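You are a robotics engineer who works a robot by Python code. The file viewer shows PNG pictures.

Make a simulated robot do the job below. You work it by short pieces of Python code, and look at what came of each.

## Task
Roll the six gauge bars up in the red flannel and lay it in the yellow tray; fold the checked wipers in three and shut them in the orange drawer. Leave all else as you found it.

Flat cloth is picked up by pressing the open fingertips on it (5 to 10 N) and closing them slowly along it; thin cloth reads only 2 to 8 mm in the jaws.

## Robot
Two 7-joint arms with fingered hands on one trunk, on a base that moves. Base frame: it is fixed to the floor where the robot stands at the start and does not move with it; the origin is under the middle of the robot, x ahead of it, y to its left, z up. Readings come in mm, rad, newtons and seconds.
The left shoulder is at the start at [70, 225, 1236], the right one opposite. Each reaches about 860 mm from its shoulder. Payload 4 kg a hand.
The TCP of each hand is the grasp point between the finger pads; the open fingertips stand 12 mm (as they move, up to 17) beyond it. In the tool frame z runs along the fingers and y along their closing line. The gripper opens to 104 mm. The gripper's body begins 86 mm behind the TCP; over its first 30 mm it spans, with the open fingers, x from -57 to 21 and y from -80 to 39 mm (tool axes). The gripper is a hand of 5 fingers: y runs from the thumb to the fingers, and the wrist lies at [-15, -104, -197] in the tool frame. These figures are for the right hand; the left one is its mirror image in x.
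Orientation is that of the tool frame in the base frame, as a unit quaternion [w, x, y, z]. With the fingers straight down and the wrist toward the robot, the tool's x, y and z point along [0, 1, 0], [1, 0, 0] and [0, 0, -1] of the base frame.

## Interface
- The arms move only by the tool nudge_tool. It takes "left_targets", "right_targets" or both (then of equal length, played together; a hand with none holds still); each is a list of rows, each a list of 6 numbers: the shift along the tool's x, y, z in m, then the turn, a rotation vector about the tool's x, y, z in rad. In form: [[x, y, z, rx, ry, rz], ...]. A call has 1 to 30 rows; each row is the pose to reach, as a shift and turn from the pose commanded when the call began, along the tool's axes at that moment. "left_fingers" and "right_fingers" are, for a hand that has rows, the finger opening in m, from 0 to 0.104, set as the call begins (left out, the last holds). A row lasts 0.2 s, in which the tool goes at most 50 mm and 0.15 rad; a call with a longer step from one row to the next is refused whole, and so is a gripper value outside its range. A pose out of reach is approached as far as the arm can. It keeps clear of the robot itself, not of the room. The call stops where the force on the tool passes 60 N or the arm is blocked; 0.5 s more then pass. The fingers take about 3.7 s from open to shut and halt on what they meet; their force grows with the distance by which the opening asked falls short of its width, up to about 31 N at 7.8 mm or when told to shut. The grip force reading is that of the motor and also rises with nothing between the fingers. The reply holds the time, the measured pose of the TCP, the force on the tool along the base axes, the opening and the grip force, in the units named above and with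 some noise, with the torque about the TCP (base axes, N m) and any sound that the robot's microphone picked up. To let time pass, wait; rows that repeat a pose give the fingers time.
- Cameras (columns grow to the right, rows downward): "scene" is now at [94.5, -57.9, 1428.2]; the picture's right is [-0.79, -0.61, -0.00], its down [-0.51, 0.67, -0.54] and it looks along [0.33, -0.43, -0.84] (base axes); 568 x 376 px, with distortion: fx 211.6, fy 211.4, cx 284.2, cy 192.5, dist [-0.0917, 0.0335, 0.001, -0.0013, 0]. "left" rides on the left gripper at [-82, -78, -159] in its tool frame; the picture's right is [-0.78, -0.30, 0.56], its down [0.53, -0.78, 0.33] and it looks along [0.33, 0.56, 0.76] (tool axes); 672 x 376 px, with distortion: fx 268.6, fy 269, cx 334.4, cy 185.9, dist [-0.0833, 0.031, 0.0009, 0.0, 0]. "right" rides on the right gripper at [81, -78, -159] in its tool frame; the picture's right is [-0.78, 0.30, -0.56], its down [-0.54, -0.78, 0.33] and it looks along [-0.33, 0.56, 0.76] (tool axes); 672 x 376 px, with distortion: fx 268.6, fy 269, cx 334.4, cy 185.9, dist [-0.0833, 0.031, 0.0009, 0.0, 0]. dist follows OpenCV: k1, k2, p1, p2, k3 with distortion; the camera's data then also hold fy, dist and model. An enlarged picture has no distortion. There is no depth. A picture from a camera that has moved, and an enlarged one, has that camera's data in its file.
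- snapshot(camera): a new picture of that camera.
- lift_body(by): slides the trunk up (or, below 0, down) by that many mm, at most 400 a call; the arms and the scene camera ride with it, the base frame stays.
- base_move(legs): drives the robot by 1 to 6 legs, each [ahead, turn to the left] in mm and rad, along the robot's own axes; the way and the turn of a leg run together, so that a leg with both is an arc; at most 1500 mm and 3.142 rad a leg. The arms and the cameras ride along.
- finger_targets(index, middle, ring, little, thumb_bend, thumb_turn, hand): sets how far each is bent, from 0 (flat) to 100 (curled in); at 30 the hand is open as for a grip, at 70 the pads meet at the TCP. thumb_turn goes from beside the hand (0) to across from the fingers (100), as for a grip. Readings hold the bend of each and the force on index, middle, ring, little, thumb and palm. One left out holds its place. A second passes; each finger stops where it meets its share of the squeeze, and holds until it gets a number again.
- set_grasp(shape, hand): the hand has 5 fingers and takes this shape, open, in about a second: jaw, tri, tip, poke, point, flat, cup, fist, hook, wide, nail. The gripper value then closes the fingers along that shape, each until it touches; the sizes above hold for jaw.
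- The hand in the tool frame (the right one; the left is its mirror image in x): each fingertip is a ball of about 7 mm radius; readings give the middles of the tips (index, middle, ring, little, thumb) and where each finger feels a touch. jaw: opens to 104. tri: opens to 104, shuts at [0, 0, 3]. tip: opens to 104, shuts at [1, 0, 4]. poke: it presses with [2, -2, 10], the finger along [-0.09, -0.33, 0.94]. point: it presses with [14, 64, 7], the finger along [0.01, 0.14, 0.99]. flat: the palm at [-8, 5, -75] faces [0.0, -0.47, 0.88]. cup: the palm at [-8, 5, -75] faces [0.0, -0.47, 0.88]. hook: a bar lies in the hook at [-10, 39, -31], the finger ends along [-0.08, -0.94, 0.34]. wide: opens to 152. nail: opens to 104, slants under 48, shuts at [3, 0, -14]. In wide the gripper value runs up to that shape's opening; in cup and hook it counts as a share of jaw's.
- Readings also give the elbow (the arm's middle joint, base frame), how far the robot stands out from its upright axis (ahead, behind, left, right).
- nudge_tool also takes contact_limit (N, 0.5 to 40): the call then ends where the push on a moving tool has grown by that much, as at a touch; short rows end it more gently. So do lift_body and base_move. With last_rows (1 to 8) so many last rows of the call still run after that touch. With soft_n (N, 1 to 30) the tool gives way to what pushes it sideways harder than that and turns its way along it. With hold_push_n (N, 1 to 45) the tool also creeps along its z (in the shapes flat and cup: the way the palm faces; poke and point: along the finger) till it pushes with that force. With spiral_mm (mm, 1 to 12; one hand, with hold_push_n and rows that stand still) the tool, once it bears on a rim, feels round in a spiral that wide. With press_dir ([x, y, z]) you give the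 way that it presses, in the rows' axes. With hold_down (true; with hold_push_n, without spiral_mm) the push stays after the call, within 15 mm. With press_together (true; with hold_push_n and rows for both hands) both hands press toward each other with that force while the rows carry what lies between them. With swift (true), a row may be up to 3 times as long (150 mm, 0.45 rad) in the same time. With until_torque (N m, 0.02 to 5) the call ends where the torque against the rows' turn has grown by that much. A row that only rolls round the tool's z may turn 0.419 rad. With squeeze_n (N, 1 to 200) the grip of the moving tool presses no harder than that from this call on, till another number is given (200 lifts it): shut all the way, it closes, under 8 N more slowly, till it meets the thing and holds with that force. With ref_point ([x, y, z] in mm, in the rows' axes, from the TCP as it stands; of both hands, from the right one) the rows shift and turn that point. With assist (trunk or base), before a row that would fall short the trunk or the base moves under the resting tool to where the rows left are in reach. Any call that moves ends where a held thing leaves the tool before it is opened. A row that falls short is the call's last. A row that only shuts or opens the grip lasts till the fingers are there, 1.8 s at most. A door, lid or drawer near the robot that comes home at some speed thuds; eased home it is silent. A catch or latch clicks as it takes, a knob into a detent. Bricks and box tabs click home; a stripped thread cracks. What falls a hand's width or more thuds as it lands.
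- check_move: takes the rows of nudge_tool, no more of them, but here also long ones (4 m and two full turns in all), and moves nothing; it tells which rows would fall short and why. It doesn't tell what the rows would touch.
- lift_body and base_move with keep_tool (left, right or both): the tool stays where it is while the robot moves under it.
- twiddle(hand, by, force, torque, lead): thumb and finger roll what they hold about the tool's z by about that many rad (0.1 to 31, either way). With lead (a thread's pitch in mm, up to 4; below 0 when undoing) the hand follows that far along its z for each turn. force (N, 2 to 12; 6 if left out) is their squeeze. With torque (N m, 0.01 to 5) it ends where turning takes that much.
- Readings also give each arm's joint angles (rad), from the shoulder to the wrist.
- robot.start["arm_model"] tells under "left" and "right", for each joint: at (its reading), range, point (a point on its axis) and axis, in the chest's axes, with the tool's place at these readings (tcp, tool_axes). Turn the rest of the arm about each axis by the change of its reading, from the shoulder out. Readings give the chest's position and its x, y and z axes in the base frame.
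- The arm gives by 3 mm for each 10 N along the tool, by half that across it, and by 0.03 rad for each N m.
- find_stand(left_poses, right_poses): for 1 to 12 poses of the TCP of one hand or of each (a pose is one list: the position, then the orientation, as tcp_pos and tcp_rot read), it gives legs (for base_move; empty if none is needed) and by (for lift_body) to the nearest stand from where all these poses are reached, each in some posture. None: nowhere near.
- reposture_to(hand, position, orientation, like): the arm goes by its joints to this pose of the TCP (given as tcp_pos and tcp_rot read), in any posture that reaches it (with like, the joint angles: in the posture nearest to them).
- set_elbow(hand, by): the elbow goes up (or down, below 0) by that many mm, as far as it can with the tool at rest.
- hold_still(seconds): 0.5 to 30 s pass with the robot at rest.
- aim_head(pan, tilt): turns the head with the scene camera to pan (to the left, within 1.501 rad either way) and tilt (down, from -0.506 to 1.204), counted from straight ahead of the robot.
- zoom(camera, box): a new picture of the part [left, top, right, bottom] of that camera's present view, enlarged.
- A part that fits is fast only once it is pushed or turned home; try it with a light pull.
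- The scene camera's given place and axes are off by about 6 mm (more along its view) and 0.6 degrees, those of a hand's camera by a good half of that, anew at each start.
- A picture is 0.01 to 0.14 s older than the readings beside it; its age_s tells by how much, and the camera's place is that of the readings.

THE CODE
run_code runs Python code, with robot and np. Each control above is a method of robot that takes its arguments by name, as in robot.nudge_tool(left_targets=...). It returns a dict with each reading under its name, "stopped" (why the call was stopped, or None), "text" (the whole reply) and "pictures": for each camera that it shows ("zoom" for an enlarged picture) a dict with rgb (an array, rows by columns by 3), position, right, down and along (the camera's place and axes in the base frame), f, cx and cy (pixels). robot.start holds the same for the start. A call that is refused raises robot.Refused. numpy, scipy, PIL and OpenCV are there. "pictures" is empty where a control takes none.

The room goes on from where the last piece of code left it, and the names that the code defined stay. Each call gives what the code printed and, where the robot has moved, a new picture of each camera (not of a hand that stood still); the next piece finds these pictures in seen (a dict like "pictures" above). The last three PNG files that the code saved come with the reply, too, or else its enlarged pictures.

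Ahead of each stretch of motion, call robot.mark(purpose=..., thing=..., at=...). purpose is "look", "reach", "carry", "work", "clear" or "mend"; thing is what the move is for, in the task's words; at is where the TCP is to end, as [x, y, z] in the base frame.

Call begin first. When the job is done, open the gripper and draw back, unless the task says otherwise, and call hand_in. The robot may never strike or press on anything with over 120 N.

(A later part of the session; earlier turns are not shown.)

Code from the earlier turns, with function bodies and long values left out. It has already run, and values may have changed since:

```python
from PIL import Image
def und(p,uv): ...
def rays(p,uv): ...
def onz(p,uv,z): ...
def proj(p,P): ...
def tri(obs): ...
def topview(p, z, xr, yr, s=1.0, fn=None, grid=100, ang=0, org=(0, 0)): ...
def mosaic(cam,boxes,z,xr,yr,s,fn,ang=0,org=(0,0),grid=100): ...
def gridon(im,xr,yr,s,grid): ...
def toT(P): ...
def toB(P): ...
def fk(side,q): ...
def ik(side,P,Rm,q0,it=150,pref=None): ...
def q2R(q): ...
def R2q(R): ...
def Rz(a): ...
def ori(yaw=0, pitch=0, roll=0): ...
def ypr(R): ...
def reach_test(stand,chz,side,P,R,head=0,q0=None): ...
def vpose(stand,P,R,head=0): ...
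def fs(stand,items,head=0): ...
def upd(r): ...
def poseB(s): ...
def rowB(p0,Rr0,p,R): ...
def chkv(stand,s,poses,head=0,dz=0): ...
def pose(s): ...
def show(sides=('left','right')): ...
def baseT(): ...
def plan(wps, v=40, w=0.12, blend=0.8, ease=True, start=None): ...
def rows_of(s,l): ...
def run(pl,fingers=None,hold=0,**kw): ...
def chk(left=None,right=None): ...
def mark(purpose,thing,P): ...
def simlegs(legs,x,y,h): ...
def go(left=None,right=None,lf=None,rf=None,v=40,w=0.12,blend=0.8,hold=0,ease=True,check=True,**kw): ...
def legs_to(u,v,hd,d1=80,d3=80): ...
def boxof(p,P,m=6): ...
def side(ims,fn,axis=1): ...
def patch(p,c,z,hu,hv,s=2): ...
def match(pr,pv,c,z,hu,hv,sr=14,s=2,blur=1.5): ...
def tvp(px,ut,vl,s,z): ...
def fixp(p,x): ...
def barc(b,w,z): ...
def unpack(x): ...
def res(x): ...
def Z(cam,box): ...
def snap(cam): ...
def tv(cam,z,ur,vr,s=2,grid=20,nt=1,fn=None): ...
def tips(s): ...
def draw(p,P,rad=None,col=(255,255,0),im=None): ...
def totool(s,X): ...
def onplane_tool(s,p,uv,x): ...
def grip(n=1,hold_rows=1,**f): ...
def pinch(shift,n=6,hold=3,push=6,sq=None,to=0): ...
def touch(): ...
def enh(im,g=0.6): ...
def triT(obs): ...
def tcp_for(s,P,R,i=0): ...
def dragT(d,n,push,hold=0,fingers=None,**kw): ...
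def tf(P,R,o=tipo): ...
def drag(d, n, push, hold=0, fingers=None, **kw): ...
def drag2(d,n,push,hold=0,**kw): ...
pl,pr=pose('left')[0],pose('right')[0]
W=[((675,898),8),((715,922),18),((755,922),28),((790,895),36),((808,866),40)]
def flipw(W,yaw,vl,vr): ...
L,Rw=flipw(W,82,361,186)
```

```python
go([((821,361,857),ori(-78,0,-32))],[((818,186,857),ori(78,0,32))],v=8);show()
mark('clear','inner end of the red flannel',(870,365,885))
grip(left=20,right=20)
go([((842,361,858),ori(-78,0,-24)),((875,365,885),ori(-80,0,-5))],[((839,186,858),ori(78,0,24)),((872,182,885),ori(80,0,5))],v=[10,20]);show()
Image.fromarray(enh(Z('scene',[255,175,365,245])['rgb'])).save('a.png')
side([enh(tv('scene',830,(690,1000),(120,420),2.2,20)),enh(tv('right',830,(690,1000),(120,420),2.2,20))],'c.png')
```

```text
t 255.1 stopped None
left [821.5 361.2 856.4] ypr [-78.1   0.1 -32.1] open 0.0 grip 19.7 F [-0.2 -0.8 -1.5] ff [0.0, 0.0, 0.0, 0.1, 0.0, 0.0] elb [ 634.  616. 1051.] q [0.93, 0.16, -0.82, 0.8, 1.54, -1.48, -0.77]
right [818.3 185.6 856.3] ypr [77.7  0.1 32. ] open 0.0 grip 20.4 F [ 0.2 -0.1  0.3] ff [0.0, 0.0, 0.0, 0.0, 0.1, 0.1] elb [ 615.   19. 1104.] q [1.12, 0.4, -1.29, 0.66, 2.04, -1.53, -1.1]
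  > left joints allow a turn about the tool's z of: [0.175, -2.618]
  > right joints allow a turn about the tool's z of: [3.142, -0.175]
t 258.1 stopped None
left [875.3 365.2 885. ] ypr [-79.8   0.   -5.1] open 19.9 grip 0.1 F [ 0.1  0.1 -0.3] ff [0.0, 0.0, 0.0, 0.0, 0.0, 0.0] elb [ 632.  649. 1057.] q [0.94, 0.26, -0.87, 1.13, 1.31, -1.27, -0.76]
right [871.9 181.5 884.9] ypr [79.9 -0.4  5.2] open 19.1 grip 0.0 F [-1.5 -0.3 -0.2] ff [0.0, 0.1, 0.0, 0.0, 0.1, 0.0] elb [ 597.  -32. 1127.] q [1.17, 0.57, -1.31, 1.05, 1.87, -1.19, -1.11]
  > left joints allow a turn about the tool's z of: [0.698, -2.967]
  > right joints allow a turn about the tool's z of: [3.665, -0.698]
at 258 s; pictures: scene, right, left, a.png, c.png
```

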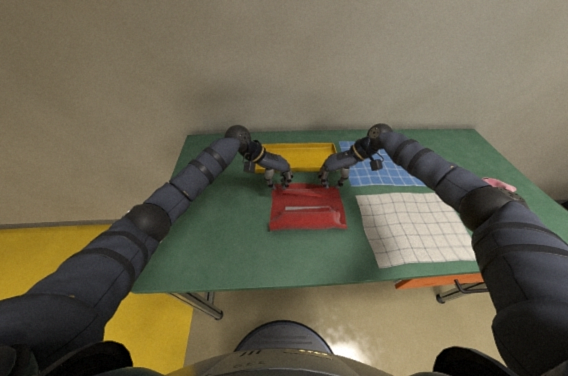

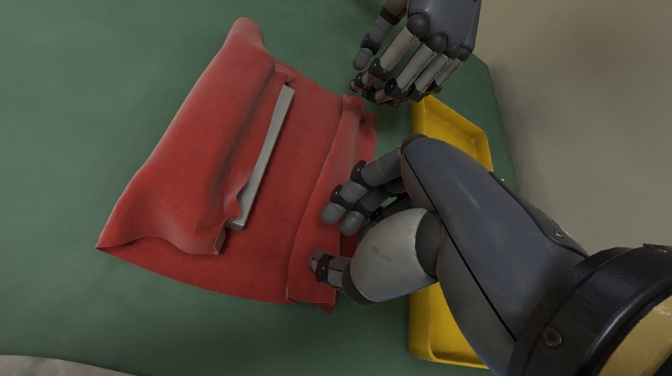

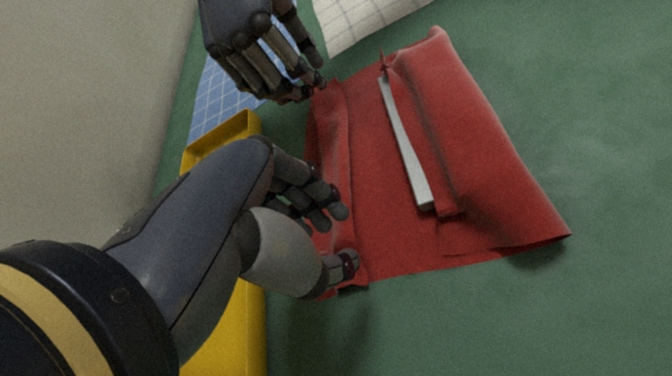

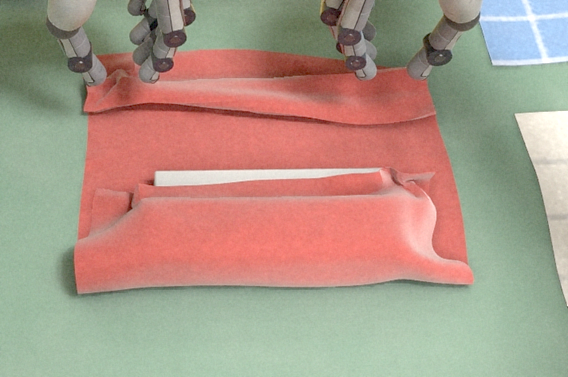

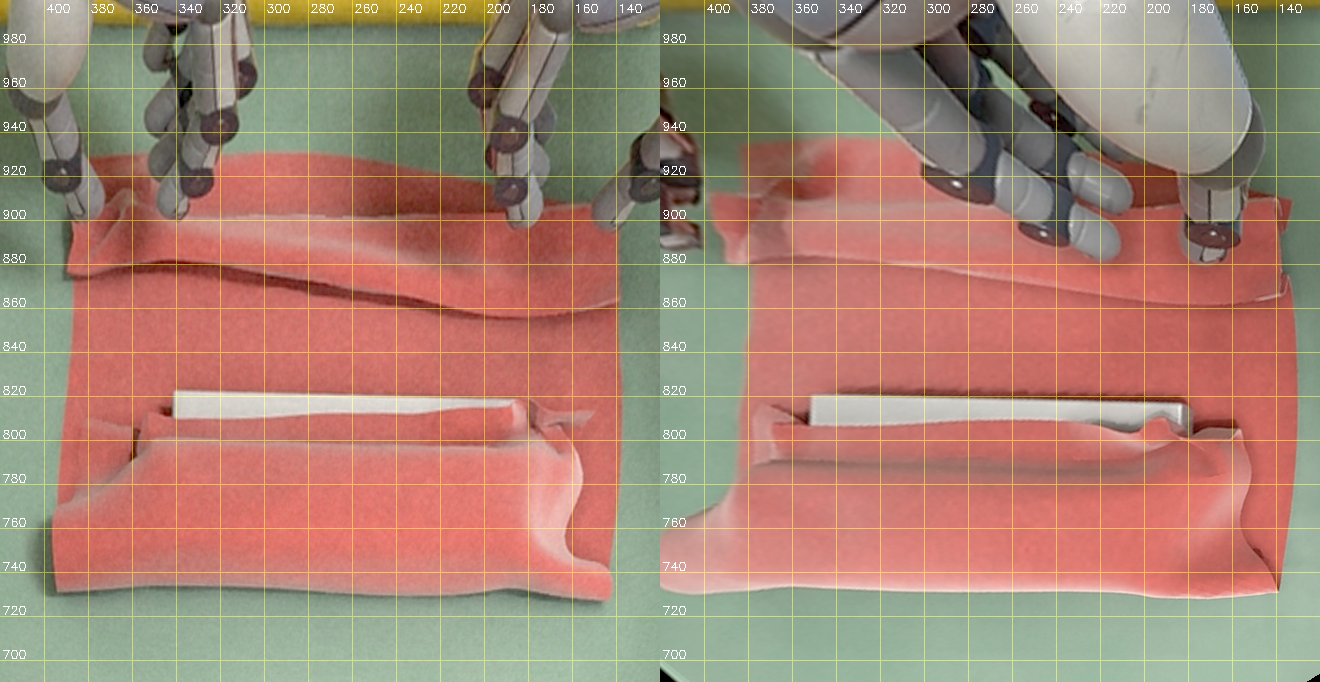

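```python
Rl,Rr=ori(-88,0.3),ori(80,0.3)
mark('reach','far edge of the red flannel',(925,362,833))
go([((920,362,872),Rl),((924,362,858),Rl)],[((905,185,872),Rr),((908,185,858),Rr)],v=[25,10]);show();print(tips('left')[[0,1,4]],tips('right')[[0,1,4]])
side([enh(tv('left',825,(850,990),(120,420),2.3,10)),enh(tv('right',825,(850,990),(120,420),2.3,10))],'c.png')
Image.fromarray(enh(tv('scene',825,(850,1000),(120,420),4,10))).save('a.png')
```

```text
t 259.5 stopped None
left [923.4 361.8 858.4] ypr [-88.1   0.4  -0. ] open 19.9 grip 0.0 F [ 0.4  0.4 -0.1] ff [0.0, 0.1, 0.0, 0.0, 0.1, 0.0] elb [ 653.  597. 1080.] q [1.05, 0.11, -0.86, 0.71, 1.36, -1.24, -1.18]
right [907.9 185.8 857.5] ypr [80.3  0.4  0.1] open 19.1 grip 0.0 F [ 1.2 -0.   0.5] ff [0.0, 0.0, 0.1, 0.1, 0.1, 0.1] elb [ 612.   -2. 1118.] q [1.16, 0.46, -1.32, 0.86, 1.89, -1.12, -1.28]
  > left joints allow a turn about the tool's z of: [0.175, -2.618]
  > right joints allow a turn about the tool's z of: [3.316, -0.349]
[[918.54 344.56 854.61]
 [936.52 345.16 853.8 ]
 [922.44 380.42 855.28]] [[905.89 203.31 853.84]
 [922.07 200.66 853.4 ]
 [905.44 167.88 853.66]]
at 260 s; pictures: scene, right, left, c.png, a.png
```

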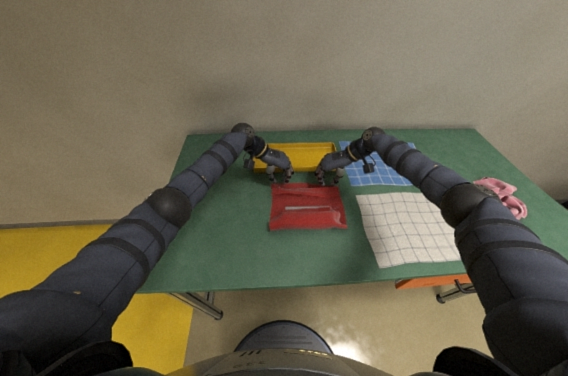

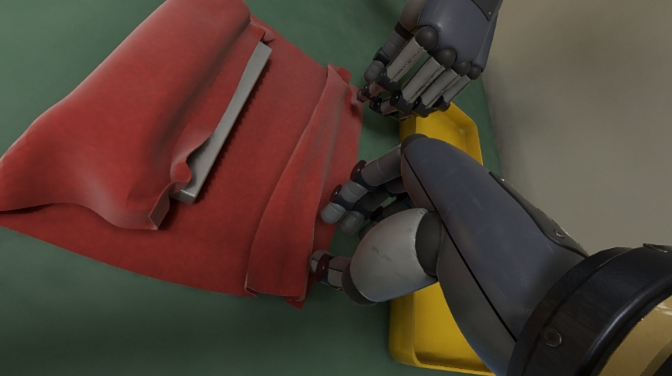

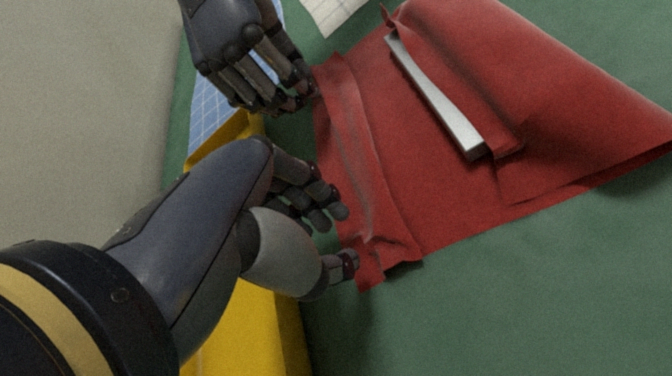

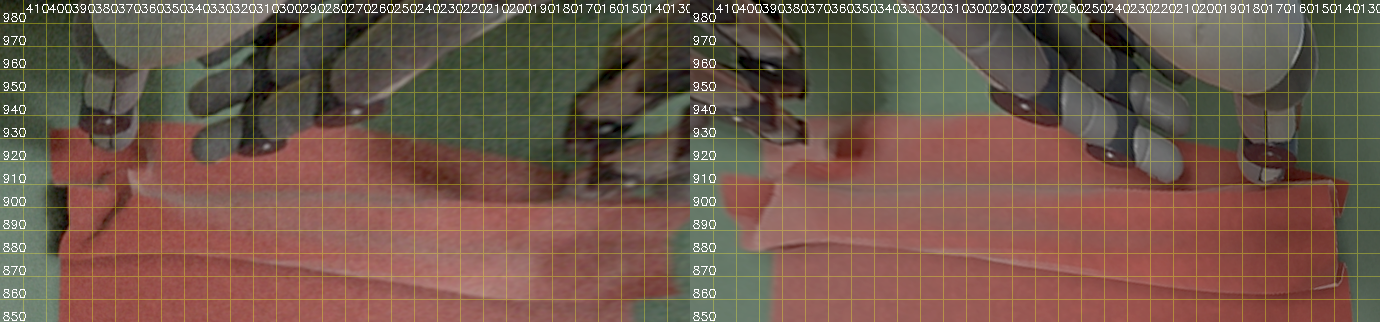

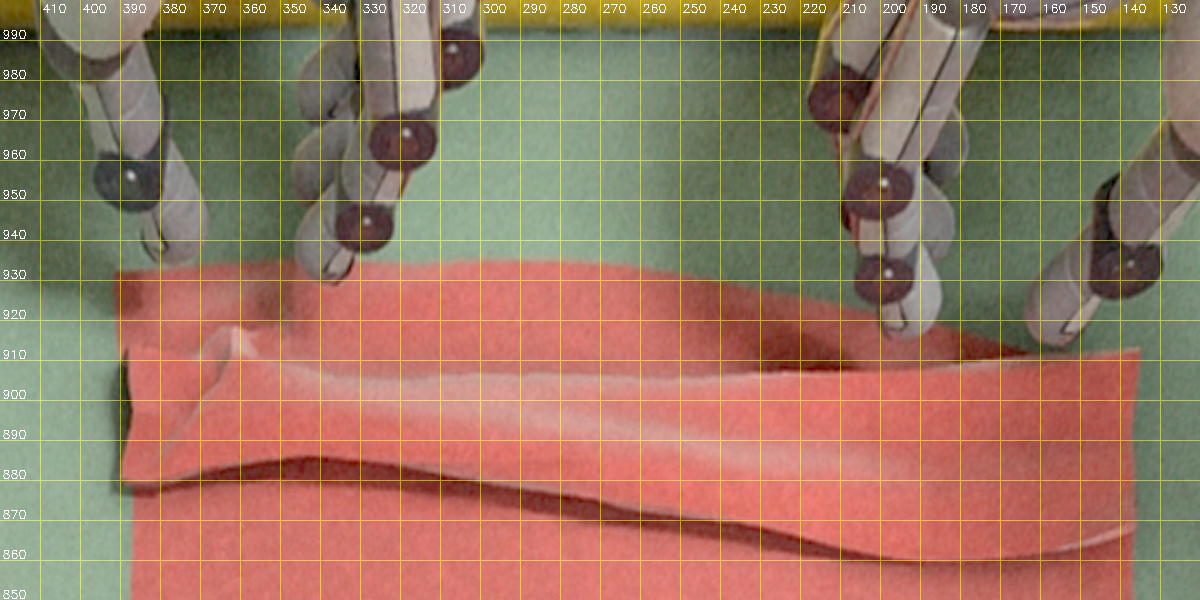

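```python
show(['left','right'])
```

```text
t 259.5 stopped None
left [923.4 361.8 858.4] ypr [-88.1   0.4  -0. ] open 19.9 grip 0.0 F [ 0.4  0.4 -0.1] ff [0.0, 0.1, 0.0, 0.0, 0.1, 0.0] elb [ 653.  597. 1080.] q [1.05, 0.11, -0.86, 0.71, 1.36, -1.24, -1.18]
right [907.9 185.8 857.5] ypr [80.3  0.4  0.1] open 19.1 grip 0.0 F [ 1.2 -0.   0.5] ff [0.0, 0.0, 0.1, 0.1, 0.1, 0.1] elb [ 612.   -2. 1118.] q [1.16, 0.46, -1.32, 0.86, 1.89, -1.12, -1.28]
  > left joints allow a turn about the tool's z of: [0.175, -2.618]
  > right joints allow a turn about the tool's z of: [3.316, -0.349]
at 260 s; pictures: none, as the robot has not moved
```

```python
a=tv('scene',824,(680,1020),(100,440),2,20,1,'a.png')
pl=snap('left');pr=snap('right')
from PIL import Image
side([enh(pl['rgb']),enh(pr['rgb'])],'b.png')
print(tips('left').round(1));print(tips('right').round(1))
```

```text
[[918.5 344.6 854.6]
 [936.5 345.2 853.8]
 [951.4 345.5 858.5]
 [966.2 344.6 870.2]
 [922.4 380.4 855.3]]
[[905.9 203.3 853.8]
 [922.1 200.7 853.4]
 [938.4 197.2 857.1]
 [954.2 197.9 869.2]
 [905.4 167.9 853.7]]
at 260 s; pictures: a.png, b.png
```

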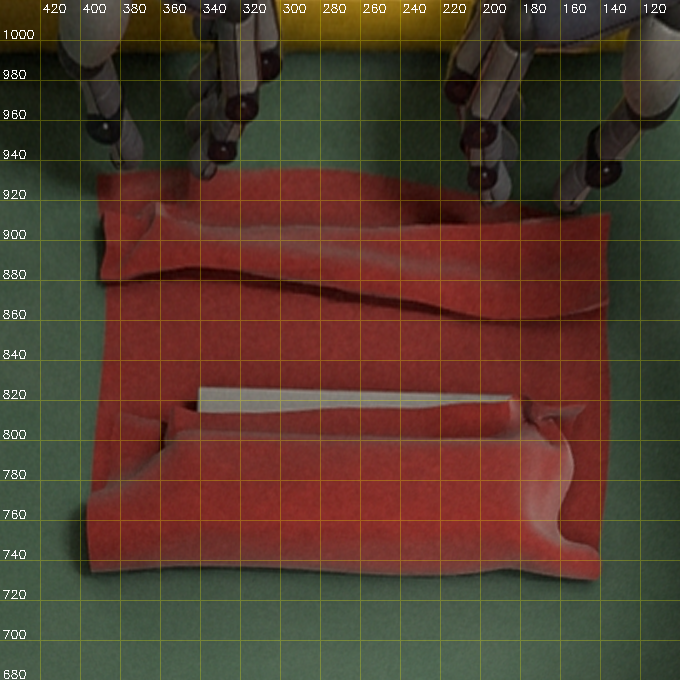

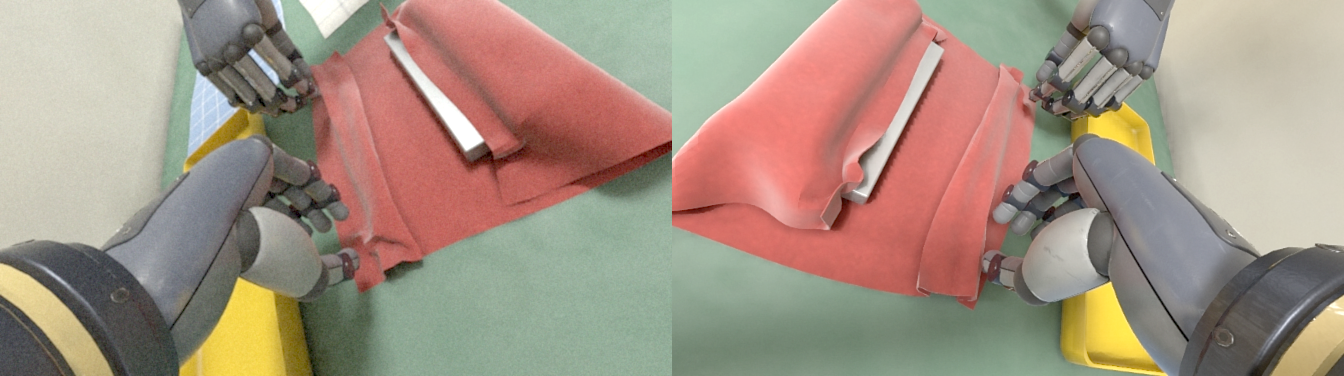

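```python
zl=Z('left',[270,160,460,310]);zr=Z('right',[210,170,400,320])
il=draw(zl,[[927,380,824],[923,345,824],[941,345,824]],None,(0,0,255),enh(zl['rgb']))
ir=draw(zr,[[909,168,824],[910,203,824],[926,201,824]],None,(0,0,255),enh(zr['rgb']))
side([il,ir],'a.png')
zl2=Z('left',[270,30,420,150]);zr2=Z('right',[260,40,410,160])
side([enh(zl2['rgb']),enh(zr2['rgb'])],'b.png')
```

```text
at 260 s; pictures: a.png, b.png
```

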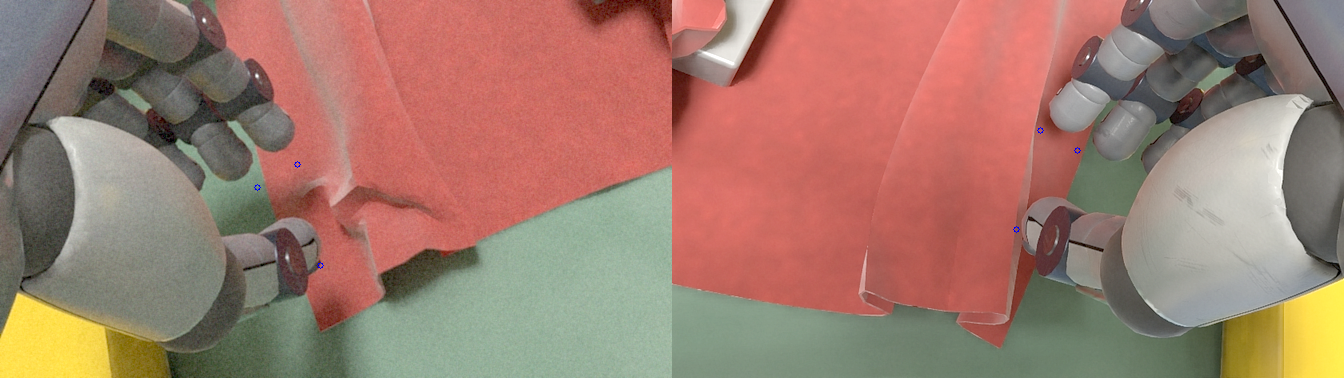

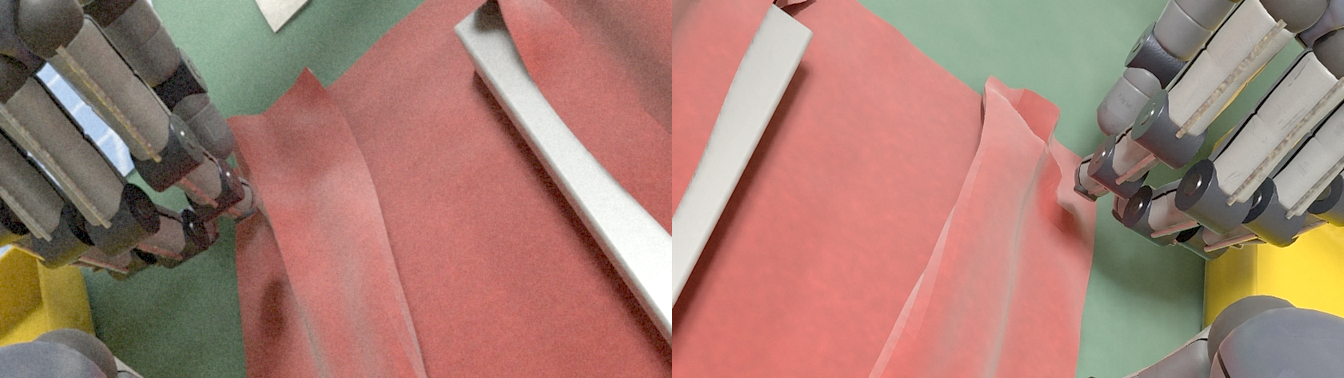

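```python
mark('reach','red flannel, far edge',[927,362,833])
go(left=[([927.5,361,835.5],None)],right=[([914.5,186,835.5],None)],v=12)
r=grip(n=3,left=20,right=20,hold_push_n=3.5)
show()
zl=Z('left',[270,160,460,310]);zr=Z('right',[210,170,400,320])
side([enh(zl['rgb']),enh(zr['rgb'])],'a.png')
```

```text
t 261.9 stopped None
left [927.5 360.8 832.5] ypr [-88.1   0.3   0.1] open 20.7 grip 0.1 F [ 2.1 -0.2  2. ] ff [0.0, 0.0, 0.0, 0.0, 1.8, 0.0] elb [ 654.  579. 1082.] q [1.05, 0.05, -0.85, 0.56, 1.36, -1.2, -1.28]
right [914.7 186.  832.6] ypr [80.3  0.3  0.1] open 19.1 grip 0.0 F [ 0.7 -1.   2.2] ff [0.0, 0.0, 0.1, 0.0, 0.0, 0.0] elb [ 618.   20. 1108.] q [1.14, 0.39, -1.3, 0.72, 1.89, -1.13, -1.37]
  > left joints allow a turn about the tool's z of: [0.0, -2.443]
  > right joints allow a turn about the tool's z of: [0.698, -0.175]
at 262 s; pictures: scene, right, left, a.png
```

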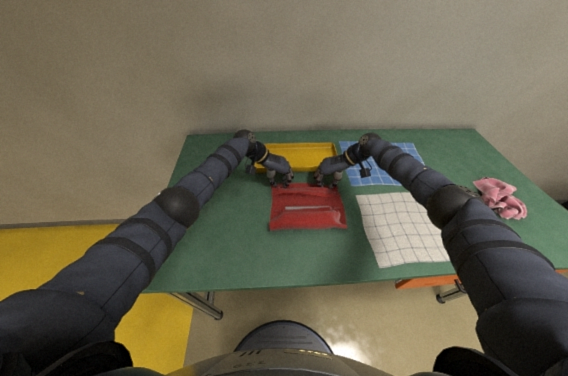

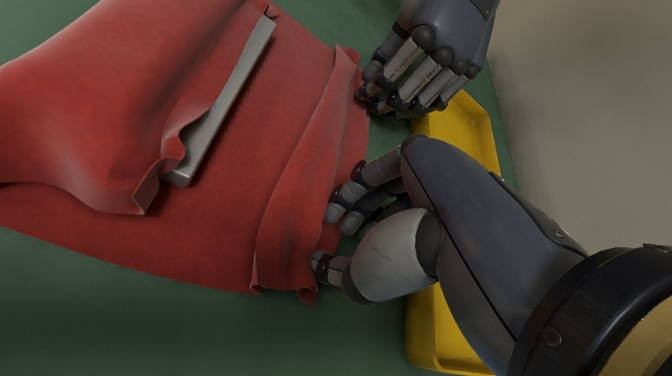

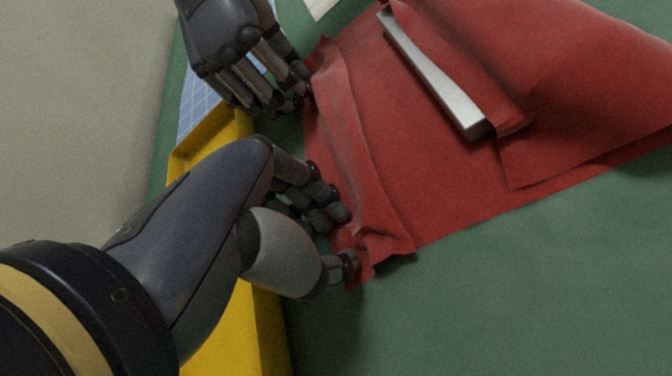

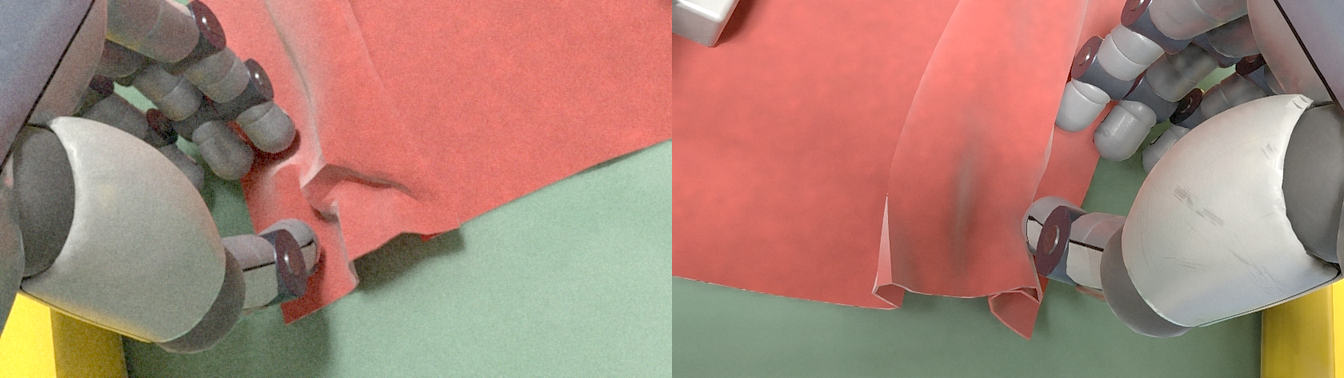

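```python
mark('work','red flannel, far edge',[934,186,832])
r=drag({'right':(19,0,0)},4,3.5)
show()
zr=Z('right',[210,170,400,320]);zl2=Z('left',[270,30,420,150])
side([enh(zr['rgb']),enh(zl2['rgb'])],'a.png')
```

```text
t 263.2 stopped None
left [927.3 360.8 832.5] ypr [-88.1   0.4  -0. ] open 20.3 grip 0.0 F [ 1.8 -0.5  2.5] ff [0.0, 0.1, 0.0, 0.0, 1.1, 0.1] elb [ 654.  579. 1082.] q [1.05, 0.05, -0.85, 0.56, 1.36, -1.2, -1.28]
right [932.9 185.3 832.1] ypr [80.3  0.3  0.1] open 21.1 grip 0.0 F [0.2 1.4 0.8] ff [0.0, 0.1, 0.1, 0.0, 0.1, 0.0] elb [ 633.   54. 1113.] q [1.17, 0.28, -1.28, 0.49, 1.91, -1.18, -1.48]
  > right joints allow a turn about the tool's z of: [0.698, 0.0]
at 263 s; pictures: scene, right, a.png
```

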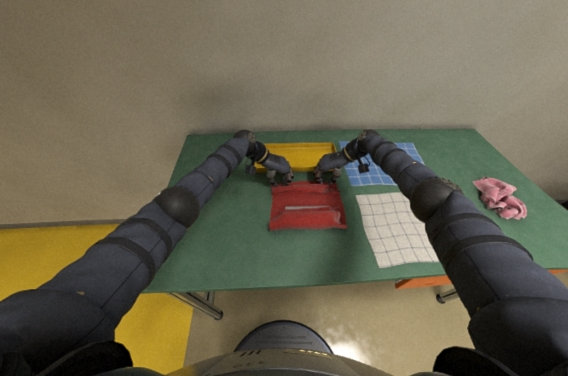

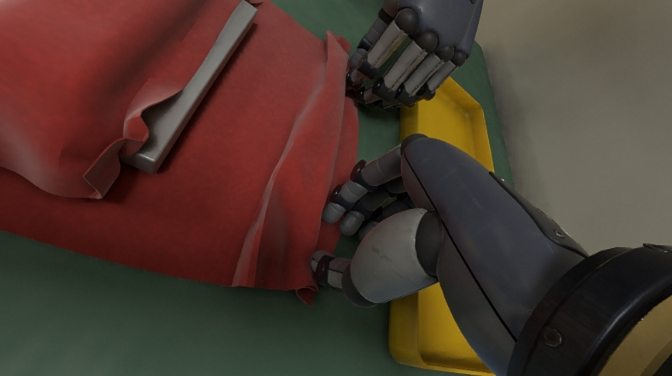

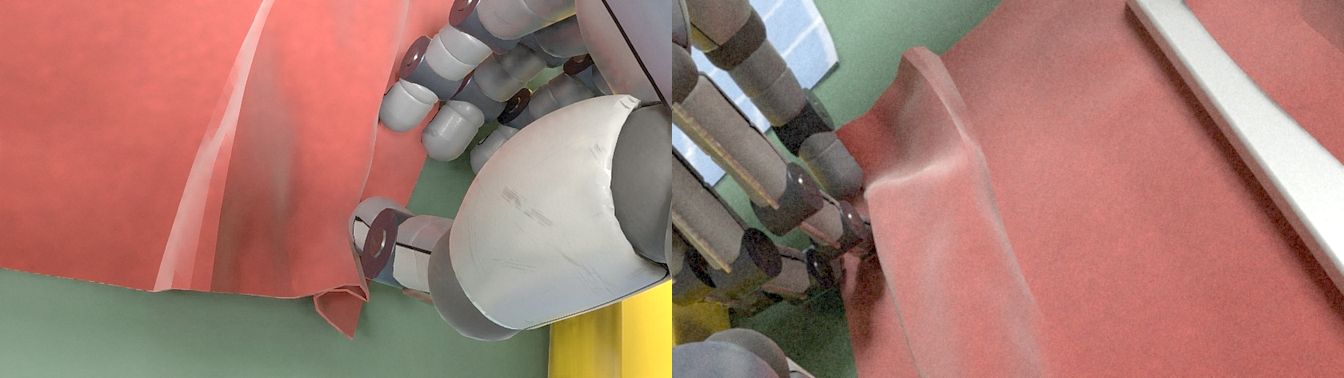

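```python
r=grip(n=3,left=20,right=20,hold_push_n=7)
r=pinch({'left':9,'right':9},n=4,hold=2,push=7,sq=20)
show()
pL,RL=pose('left');pR,RR=pose('right')
go(left=[(pL+[0,0,15],None),(pL+[4,0,50],None)],right=[(pR+[0,0,15],None),(pR+[0,0,50],None)],v=[10,20])
show()
a=tv('scene',824,(680,1020),(100,440),2,20,1,'a.png')
pl=snap('left');pr=snap('right')
side([enh(pl['rgb']),enh(pr['rgb'])],'b.png')
```

```text
t 266.1 stopped None
left [927.7 352.5 832.4] ypr [-88.1   0.3   0.1] open 0.0 grip 20.8 F [1.1 0.9 6.2] ff [0.1, 0.1, 0.1, 0.0, 0.0, 0.1] elb [ 656.  569. 1086.] q [1.07, 0.02, -0.85, 0.51, 1.36, -1.19, -1.29]
right [934.4 195.5 832. ] ypr [80.3  0.8 -0.1] open 0.0 grip 19.9 F [-1.6  0.8  6.1] ff [0.1, 0.0, 0.0, 0.0, 0.0, 0.0] elb [ 634.   60. 1112.] q [1.17, 0.26, -1.27, 0.48, 1.9, -1.17, -1.48]
  > left joints allow a turn about the tool's z of: [0.0, -2.443]
  > right joints allow a turn about the tool's z of: [0.698, 0.0]
t 267.8 stopped None
left [932.3 352.3 878.2] ypr [-88.    0.2  -0.1] open 0.0 grip 2.9 F [ 0.5  1.1 -1.8] ff [0.0, 0.0, 0.0, 0.1, 0.0, 0.1] elb [ 660.  584. 1094.] q [1.09, 0.07, -0.84, 0.65, 1.34, -1.27, -1.17]
right [935.5 194.4 878.7] ypr [80.2  0.6 -0.1] open 0.0 grip 20.1 F [-0.1 -1.1  0.4] ff [0.0, 0.0, 0.0, 0.0, 0.0, 0.0] elb [ 632.   32. 1129.] q [1.21, 0.35, -1.26, 0.67, 1.86, -1.2, -1.33]
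  > left joints allow a turn about the tool's z of: [0.175, -2.618]
  > right joints allow a turn about the tool's z of: [3.142, -0.175]
at 269 s; pictures: scene, right, left, a.png, b.png
```

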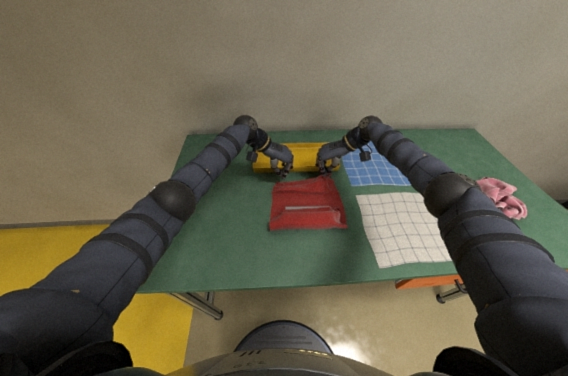

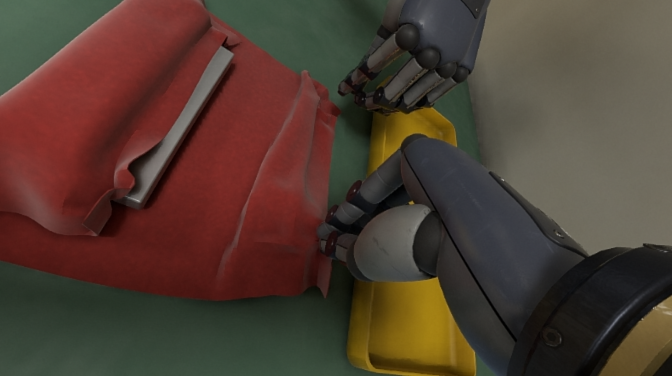

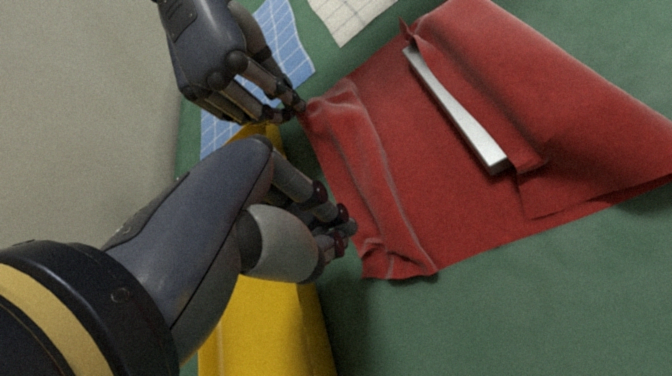

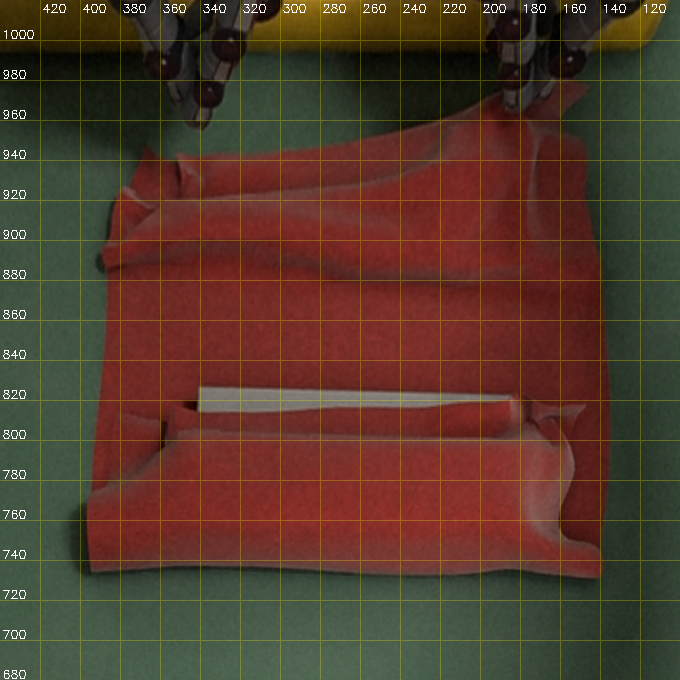

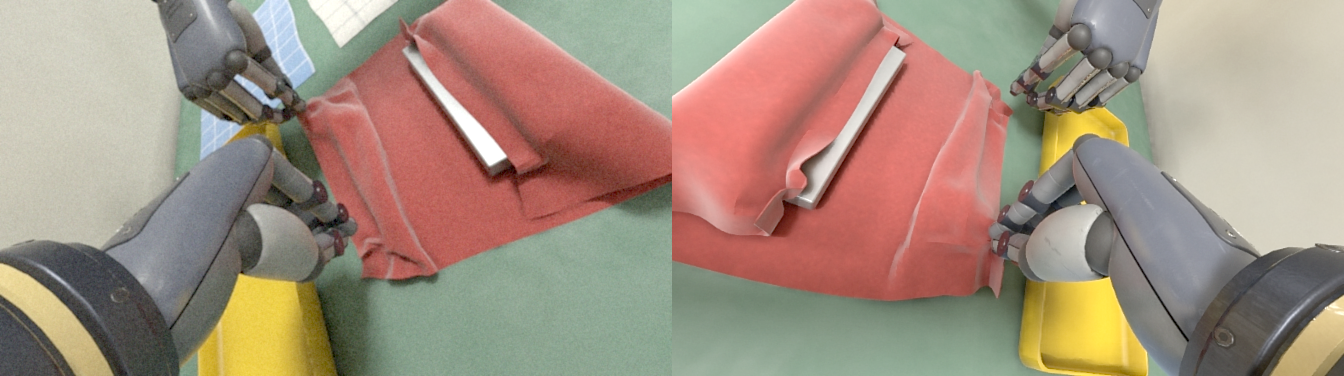

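```python
zl=Z('left',[290,170,470,300]);zr=Z('right',[270,40,400,140])
side([enh(zl['rgb']),enh(zr['rgb'])],'a.png')
t1=tv('left',824,(870,990),(290,410),5,10,1);t2=tv('scene',824,(870,990),(290,410),5,10,1)
side([enh(t1),enh(t2)],'b.png')
```

```text
at 269 s; pictures: a.png, b.png
```

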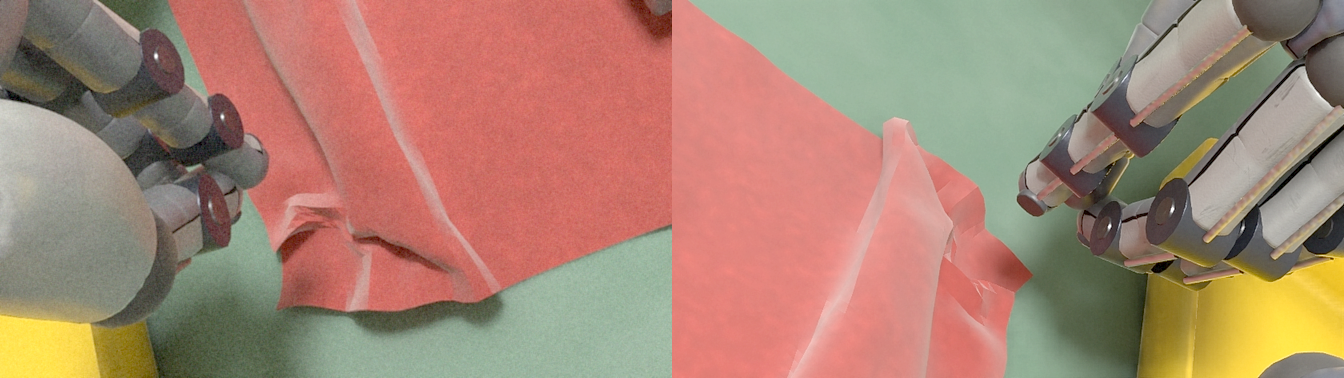

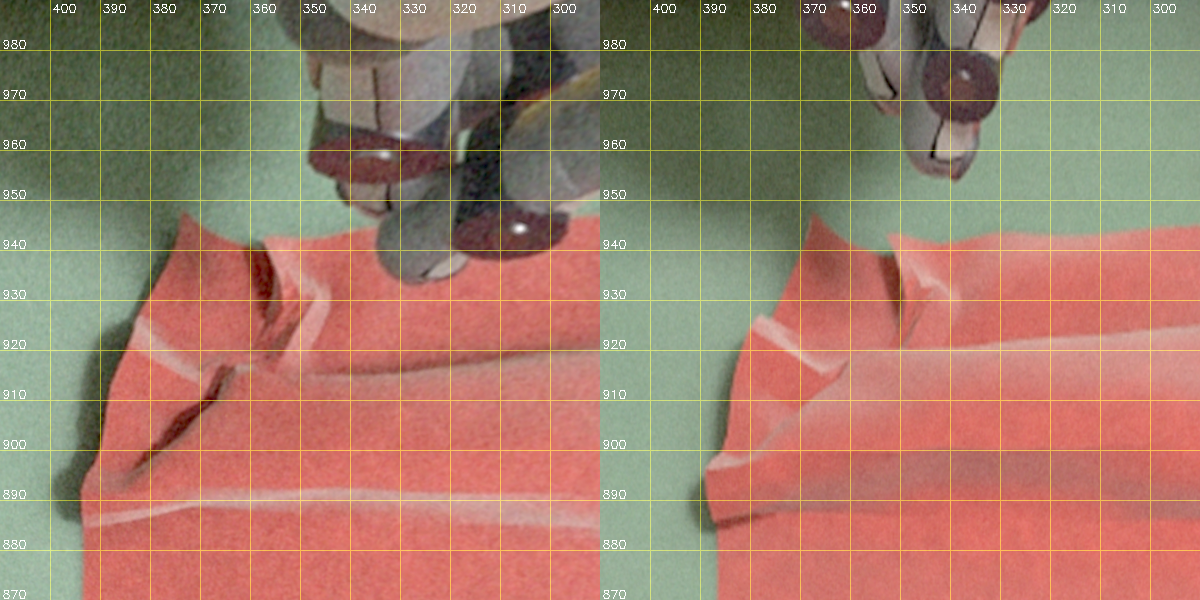

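```python
mark('mend','red flannel, far edge',[931,351,833])
go(left=[([931,352,858],None),([931,352,835.5],None)],lf=24,v=[8,10])
r=grip(n=4,left=24,hold_push_n=7)
show(['left'])
zl=Z('left',[270,160,460,310]);i1=enh(zl['rgb'])
r=pinch({'left':9},n=4,hold=2,push=7,sq=20)
show(['left'])
zl=Z('left',[270,160,460,310]);side([i1,enh(zl['rgb'])],'a.png')
```

```text
t 271.4 stopped None
left [930.8 351.  832.3] ypr [-88.1   0.4  -0. ] open 25.7 grip 0.0 F [-0.7  1.3  6.3] ff [0.0, 0.1, 0.0, 0.0, 0.0, 0.1] elb [ 657.  561. 1090.] q [1.08, -0.0, -0.82, 0.47, 1.35, -1.2, -1.32]
  > left joints allow a turn about the tool's z of: [0.0, -2.443]
t 273.3 stopped None
left [931.3 343.1 831.4] ypr [-88.    0.6  -0. ] open 7.8 grip 19.6 F [-0.1  2.6  8. ] ff [2.4, 0.1, 0.1, 0.0, 0.0, 0.1] elb [ 658.  552. 1095.] q [1.09, -0.03, -0.82, 0.42, 1.35, -1.18, -1.34]
  > left joints allow a turn about the tool's z of: [0.0, -2.443]
at 274 s; pictures: scene, left, a.png
```

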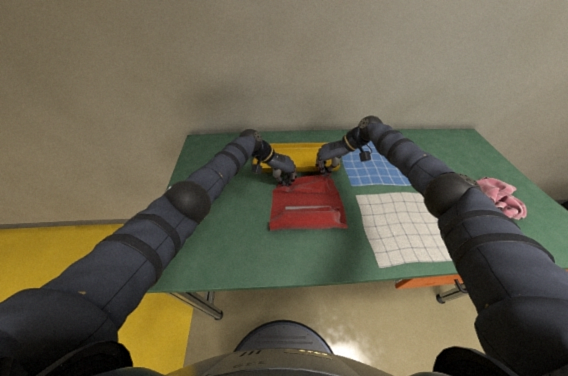

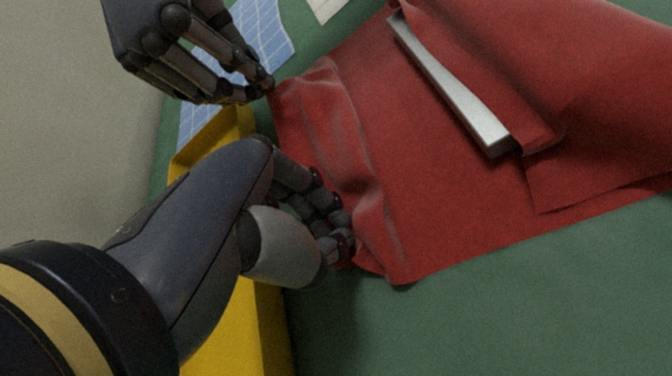

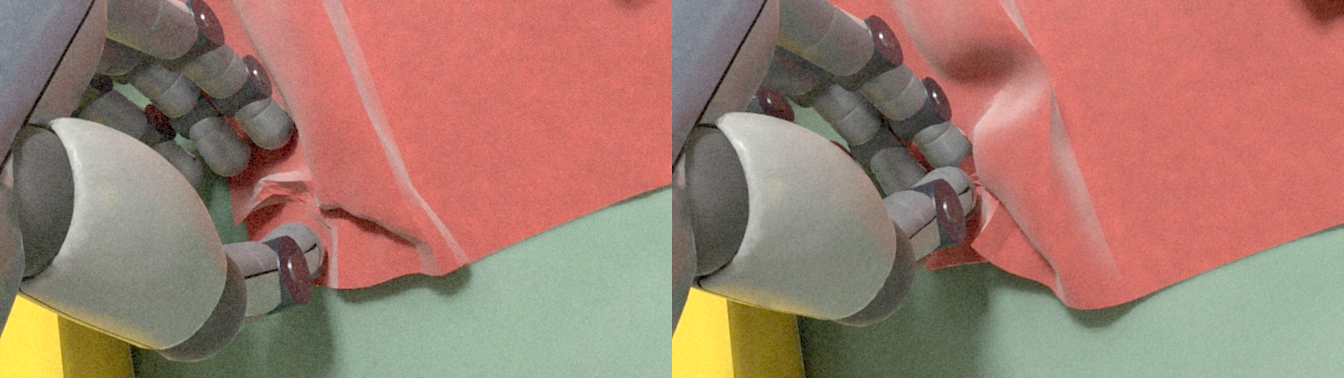

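```python
mark('work','red flannel, far flap over the bars',[712,345,836])
pL,RL=pose('left');pR,RR=pose('right')
go(left=[(pL+[0,0,14],None),([930,347,878],None),([905,348,935],ori(-86,0.3,5))],right=[(pR,None),(pR,None),([905,192,935],ori(80,0.3,-5))],v=[10,20,25])
show()
pl=snap('left');pr=snap('right')
side([enh(pl['rgb']),enh(pr['rgb'])],'b.png')
s=Z('scene',[240,130,380,240]);Image.fromarray(enh(s['rgb'])).save('a.png')
```

```text
t 276.2 stopped None
left [904.5 347.2 931.8] ypr [-86.1  -0.1   5.1] open 2.7 grip 19.9 F [ 1.5 -0.1  0.5] ff [0.0, 0.0, 0.1, 0.1, 0.0, 0.0] elb [ 652.  638. 1084.] q [1.05, 0.23, -0.92, 1.13, 1.29, -1.25, -0.85]
right [905.2 192.6 934.1] ypr [80.1  0.4 -4.8] open 0.0 grip 19.8 F [ 0.4  1.1 -0.9] ff [0.0, 0.0, 0.0, 0.0, 0.1, 0.0] elb [ 602.  -37. 1148.] q [1.24, 0.58, -1.3, 1.14, 1.81, -1.1, -1.08]
  > left joints allow a turn about the tool's z of: [0.698, -2.618]
  > right joints allow a turn about the tool's z of: [3.84, -0.873]
at 276 s; pictures: scene, right, left, b.png, a.png
```

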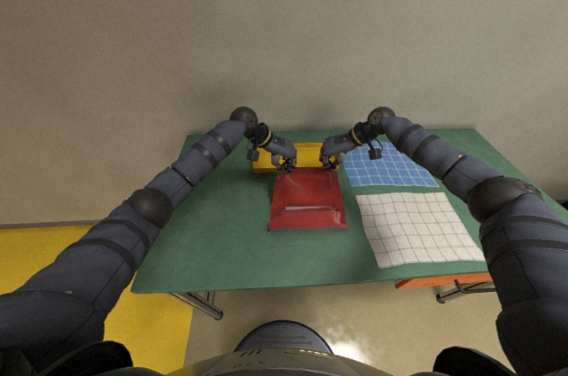

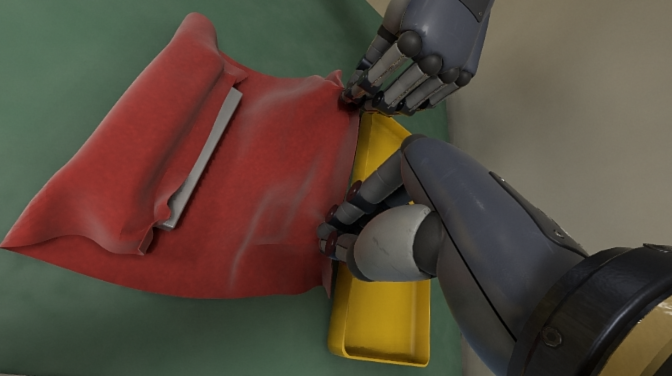

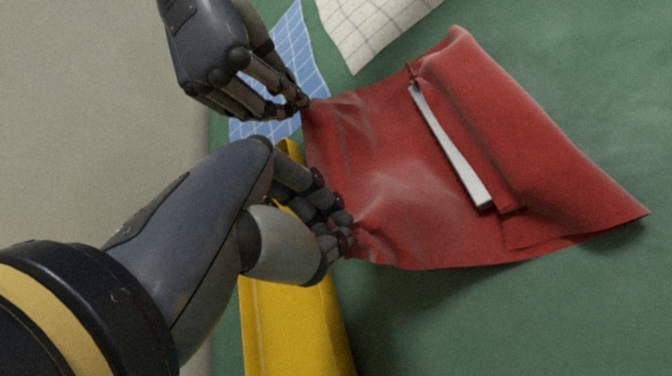

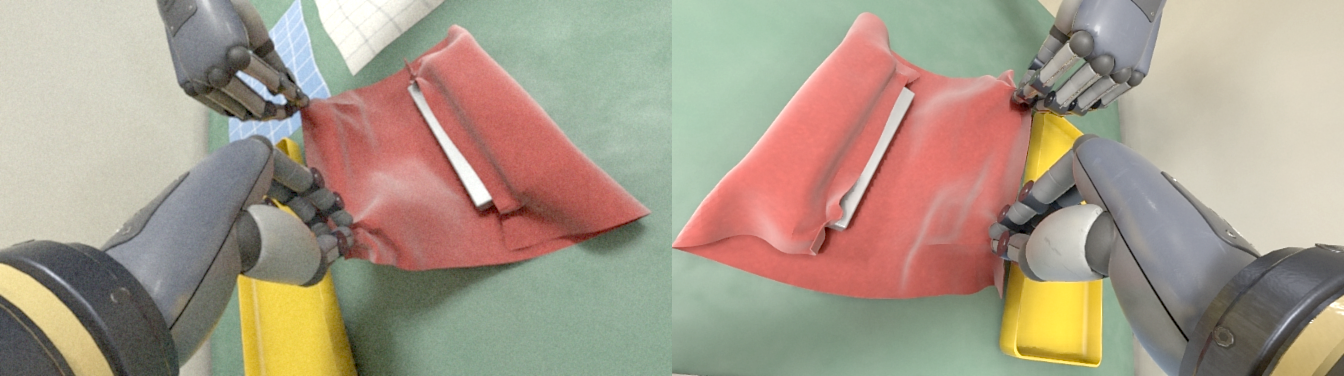

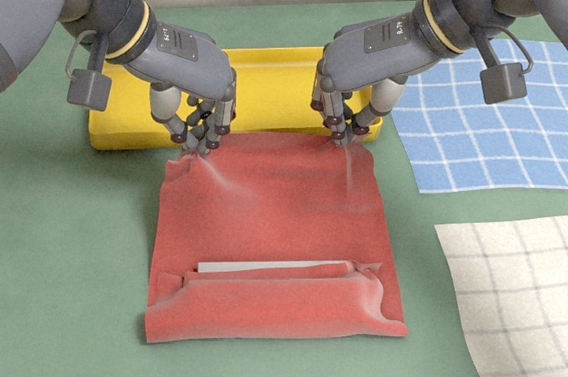

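```python
go(left=[([865,349,968],ori(-85,0.3,12)),([812,350,977],ori(-84,0.3,18))],right=[([865,190,968],ori(80,0.3,-12)),([812,189,977],ori(80,0.3,-18))],v=30)
show()
pl=snap('left');pr=snap('right')
side([enh(pl['rgb']),enh(pr['rgb'])],'b.png')
s=Z('scene',[240,130,380,240]);Image.fromarray(enh(s['rgb'])).save('a.png')
```

```text
t 277.7 stopped None
left [812.5 350.2 976.3] ypr [-84.    0.1  17.8] open 2.3 grip 20.2 F [ 1.4 -1.8 -1.3] ff [0.0, 0.0, 0.0, 0.0, 0.0, 0.0] elb [ 617.  707. 1060.] q [0.93, 0.44, -0.95, 1.82, 1.01, -1.25, -0.44]
right [811.9 189.  977.5] ypr [ 79.9   0.1 -18.1] open 0.0 grip 20.0 F [ 0.6  2.7 -1.1] ff [0.0, 0.0, 0.0, 0.0, 0.0, 0.1] elb [ 524. -123. 1170.] q [1.24, 0.94, -1.35, 1.85, 1.51, -0.88, -0.71]
  > left joints allow a turn about the tool's z of: [2.967, -2.094]
  > right joints allow a turn about the tool's z of: [2.269, -2.793]
at 278 s; pictures: scene, right, left, b.png, a.png
```

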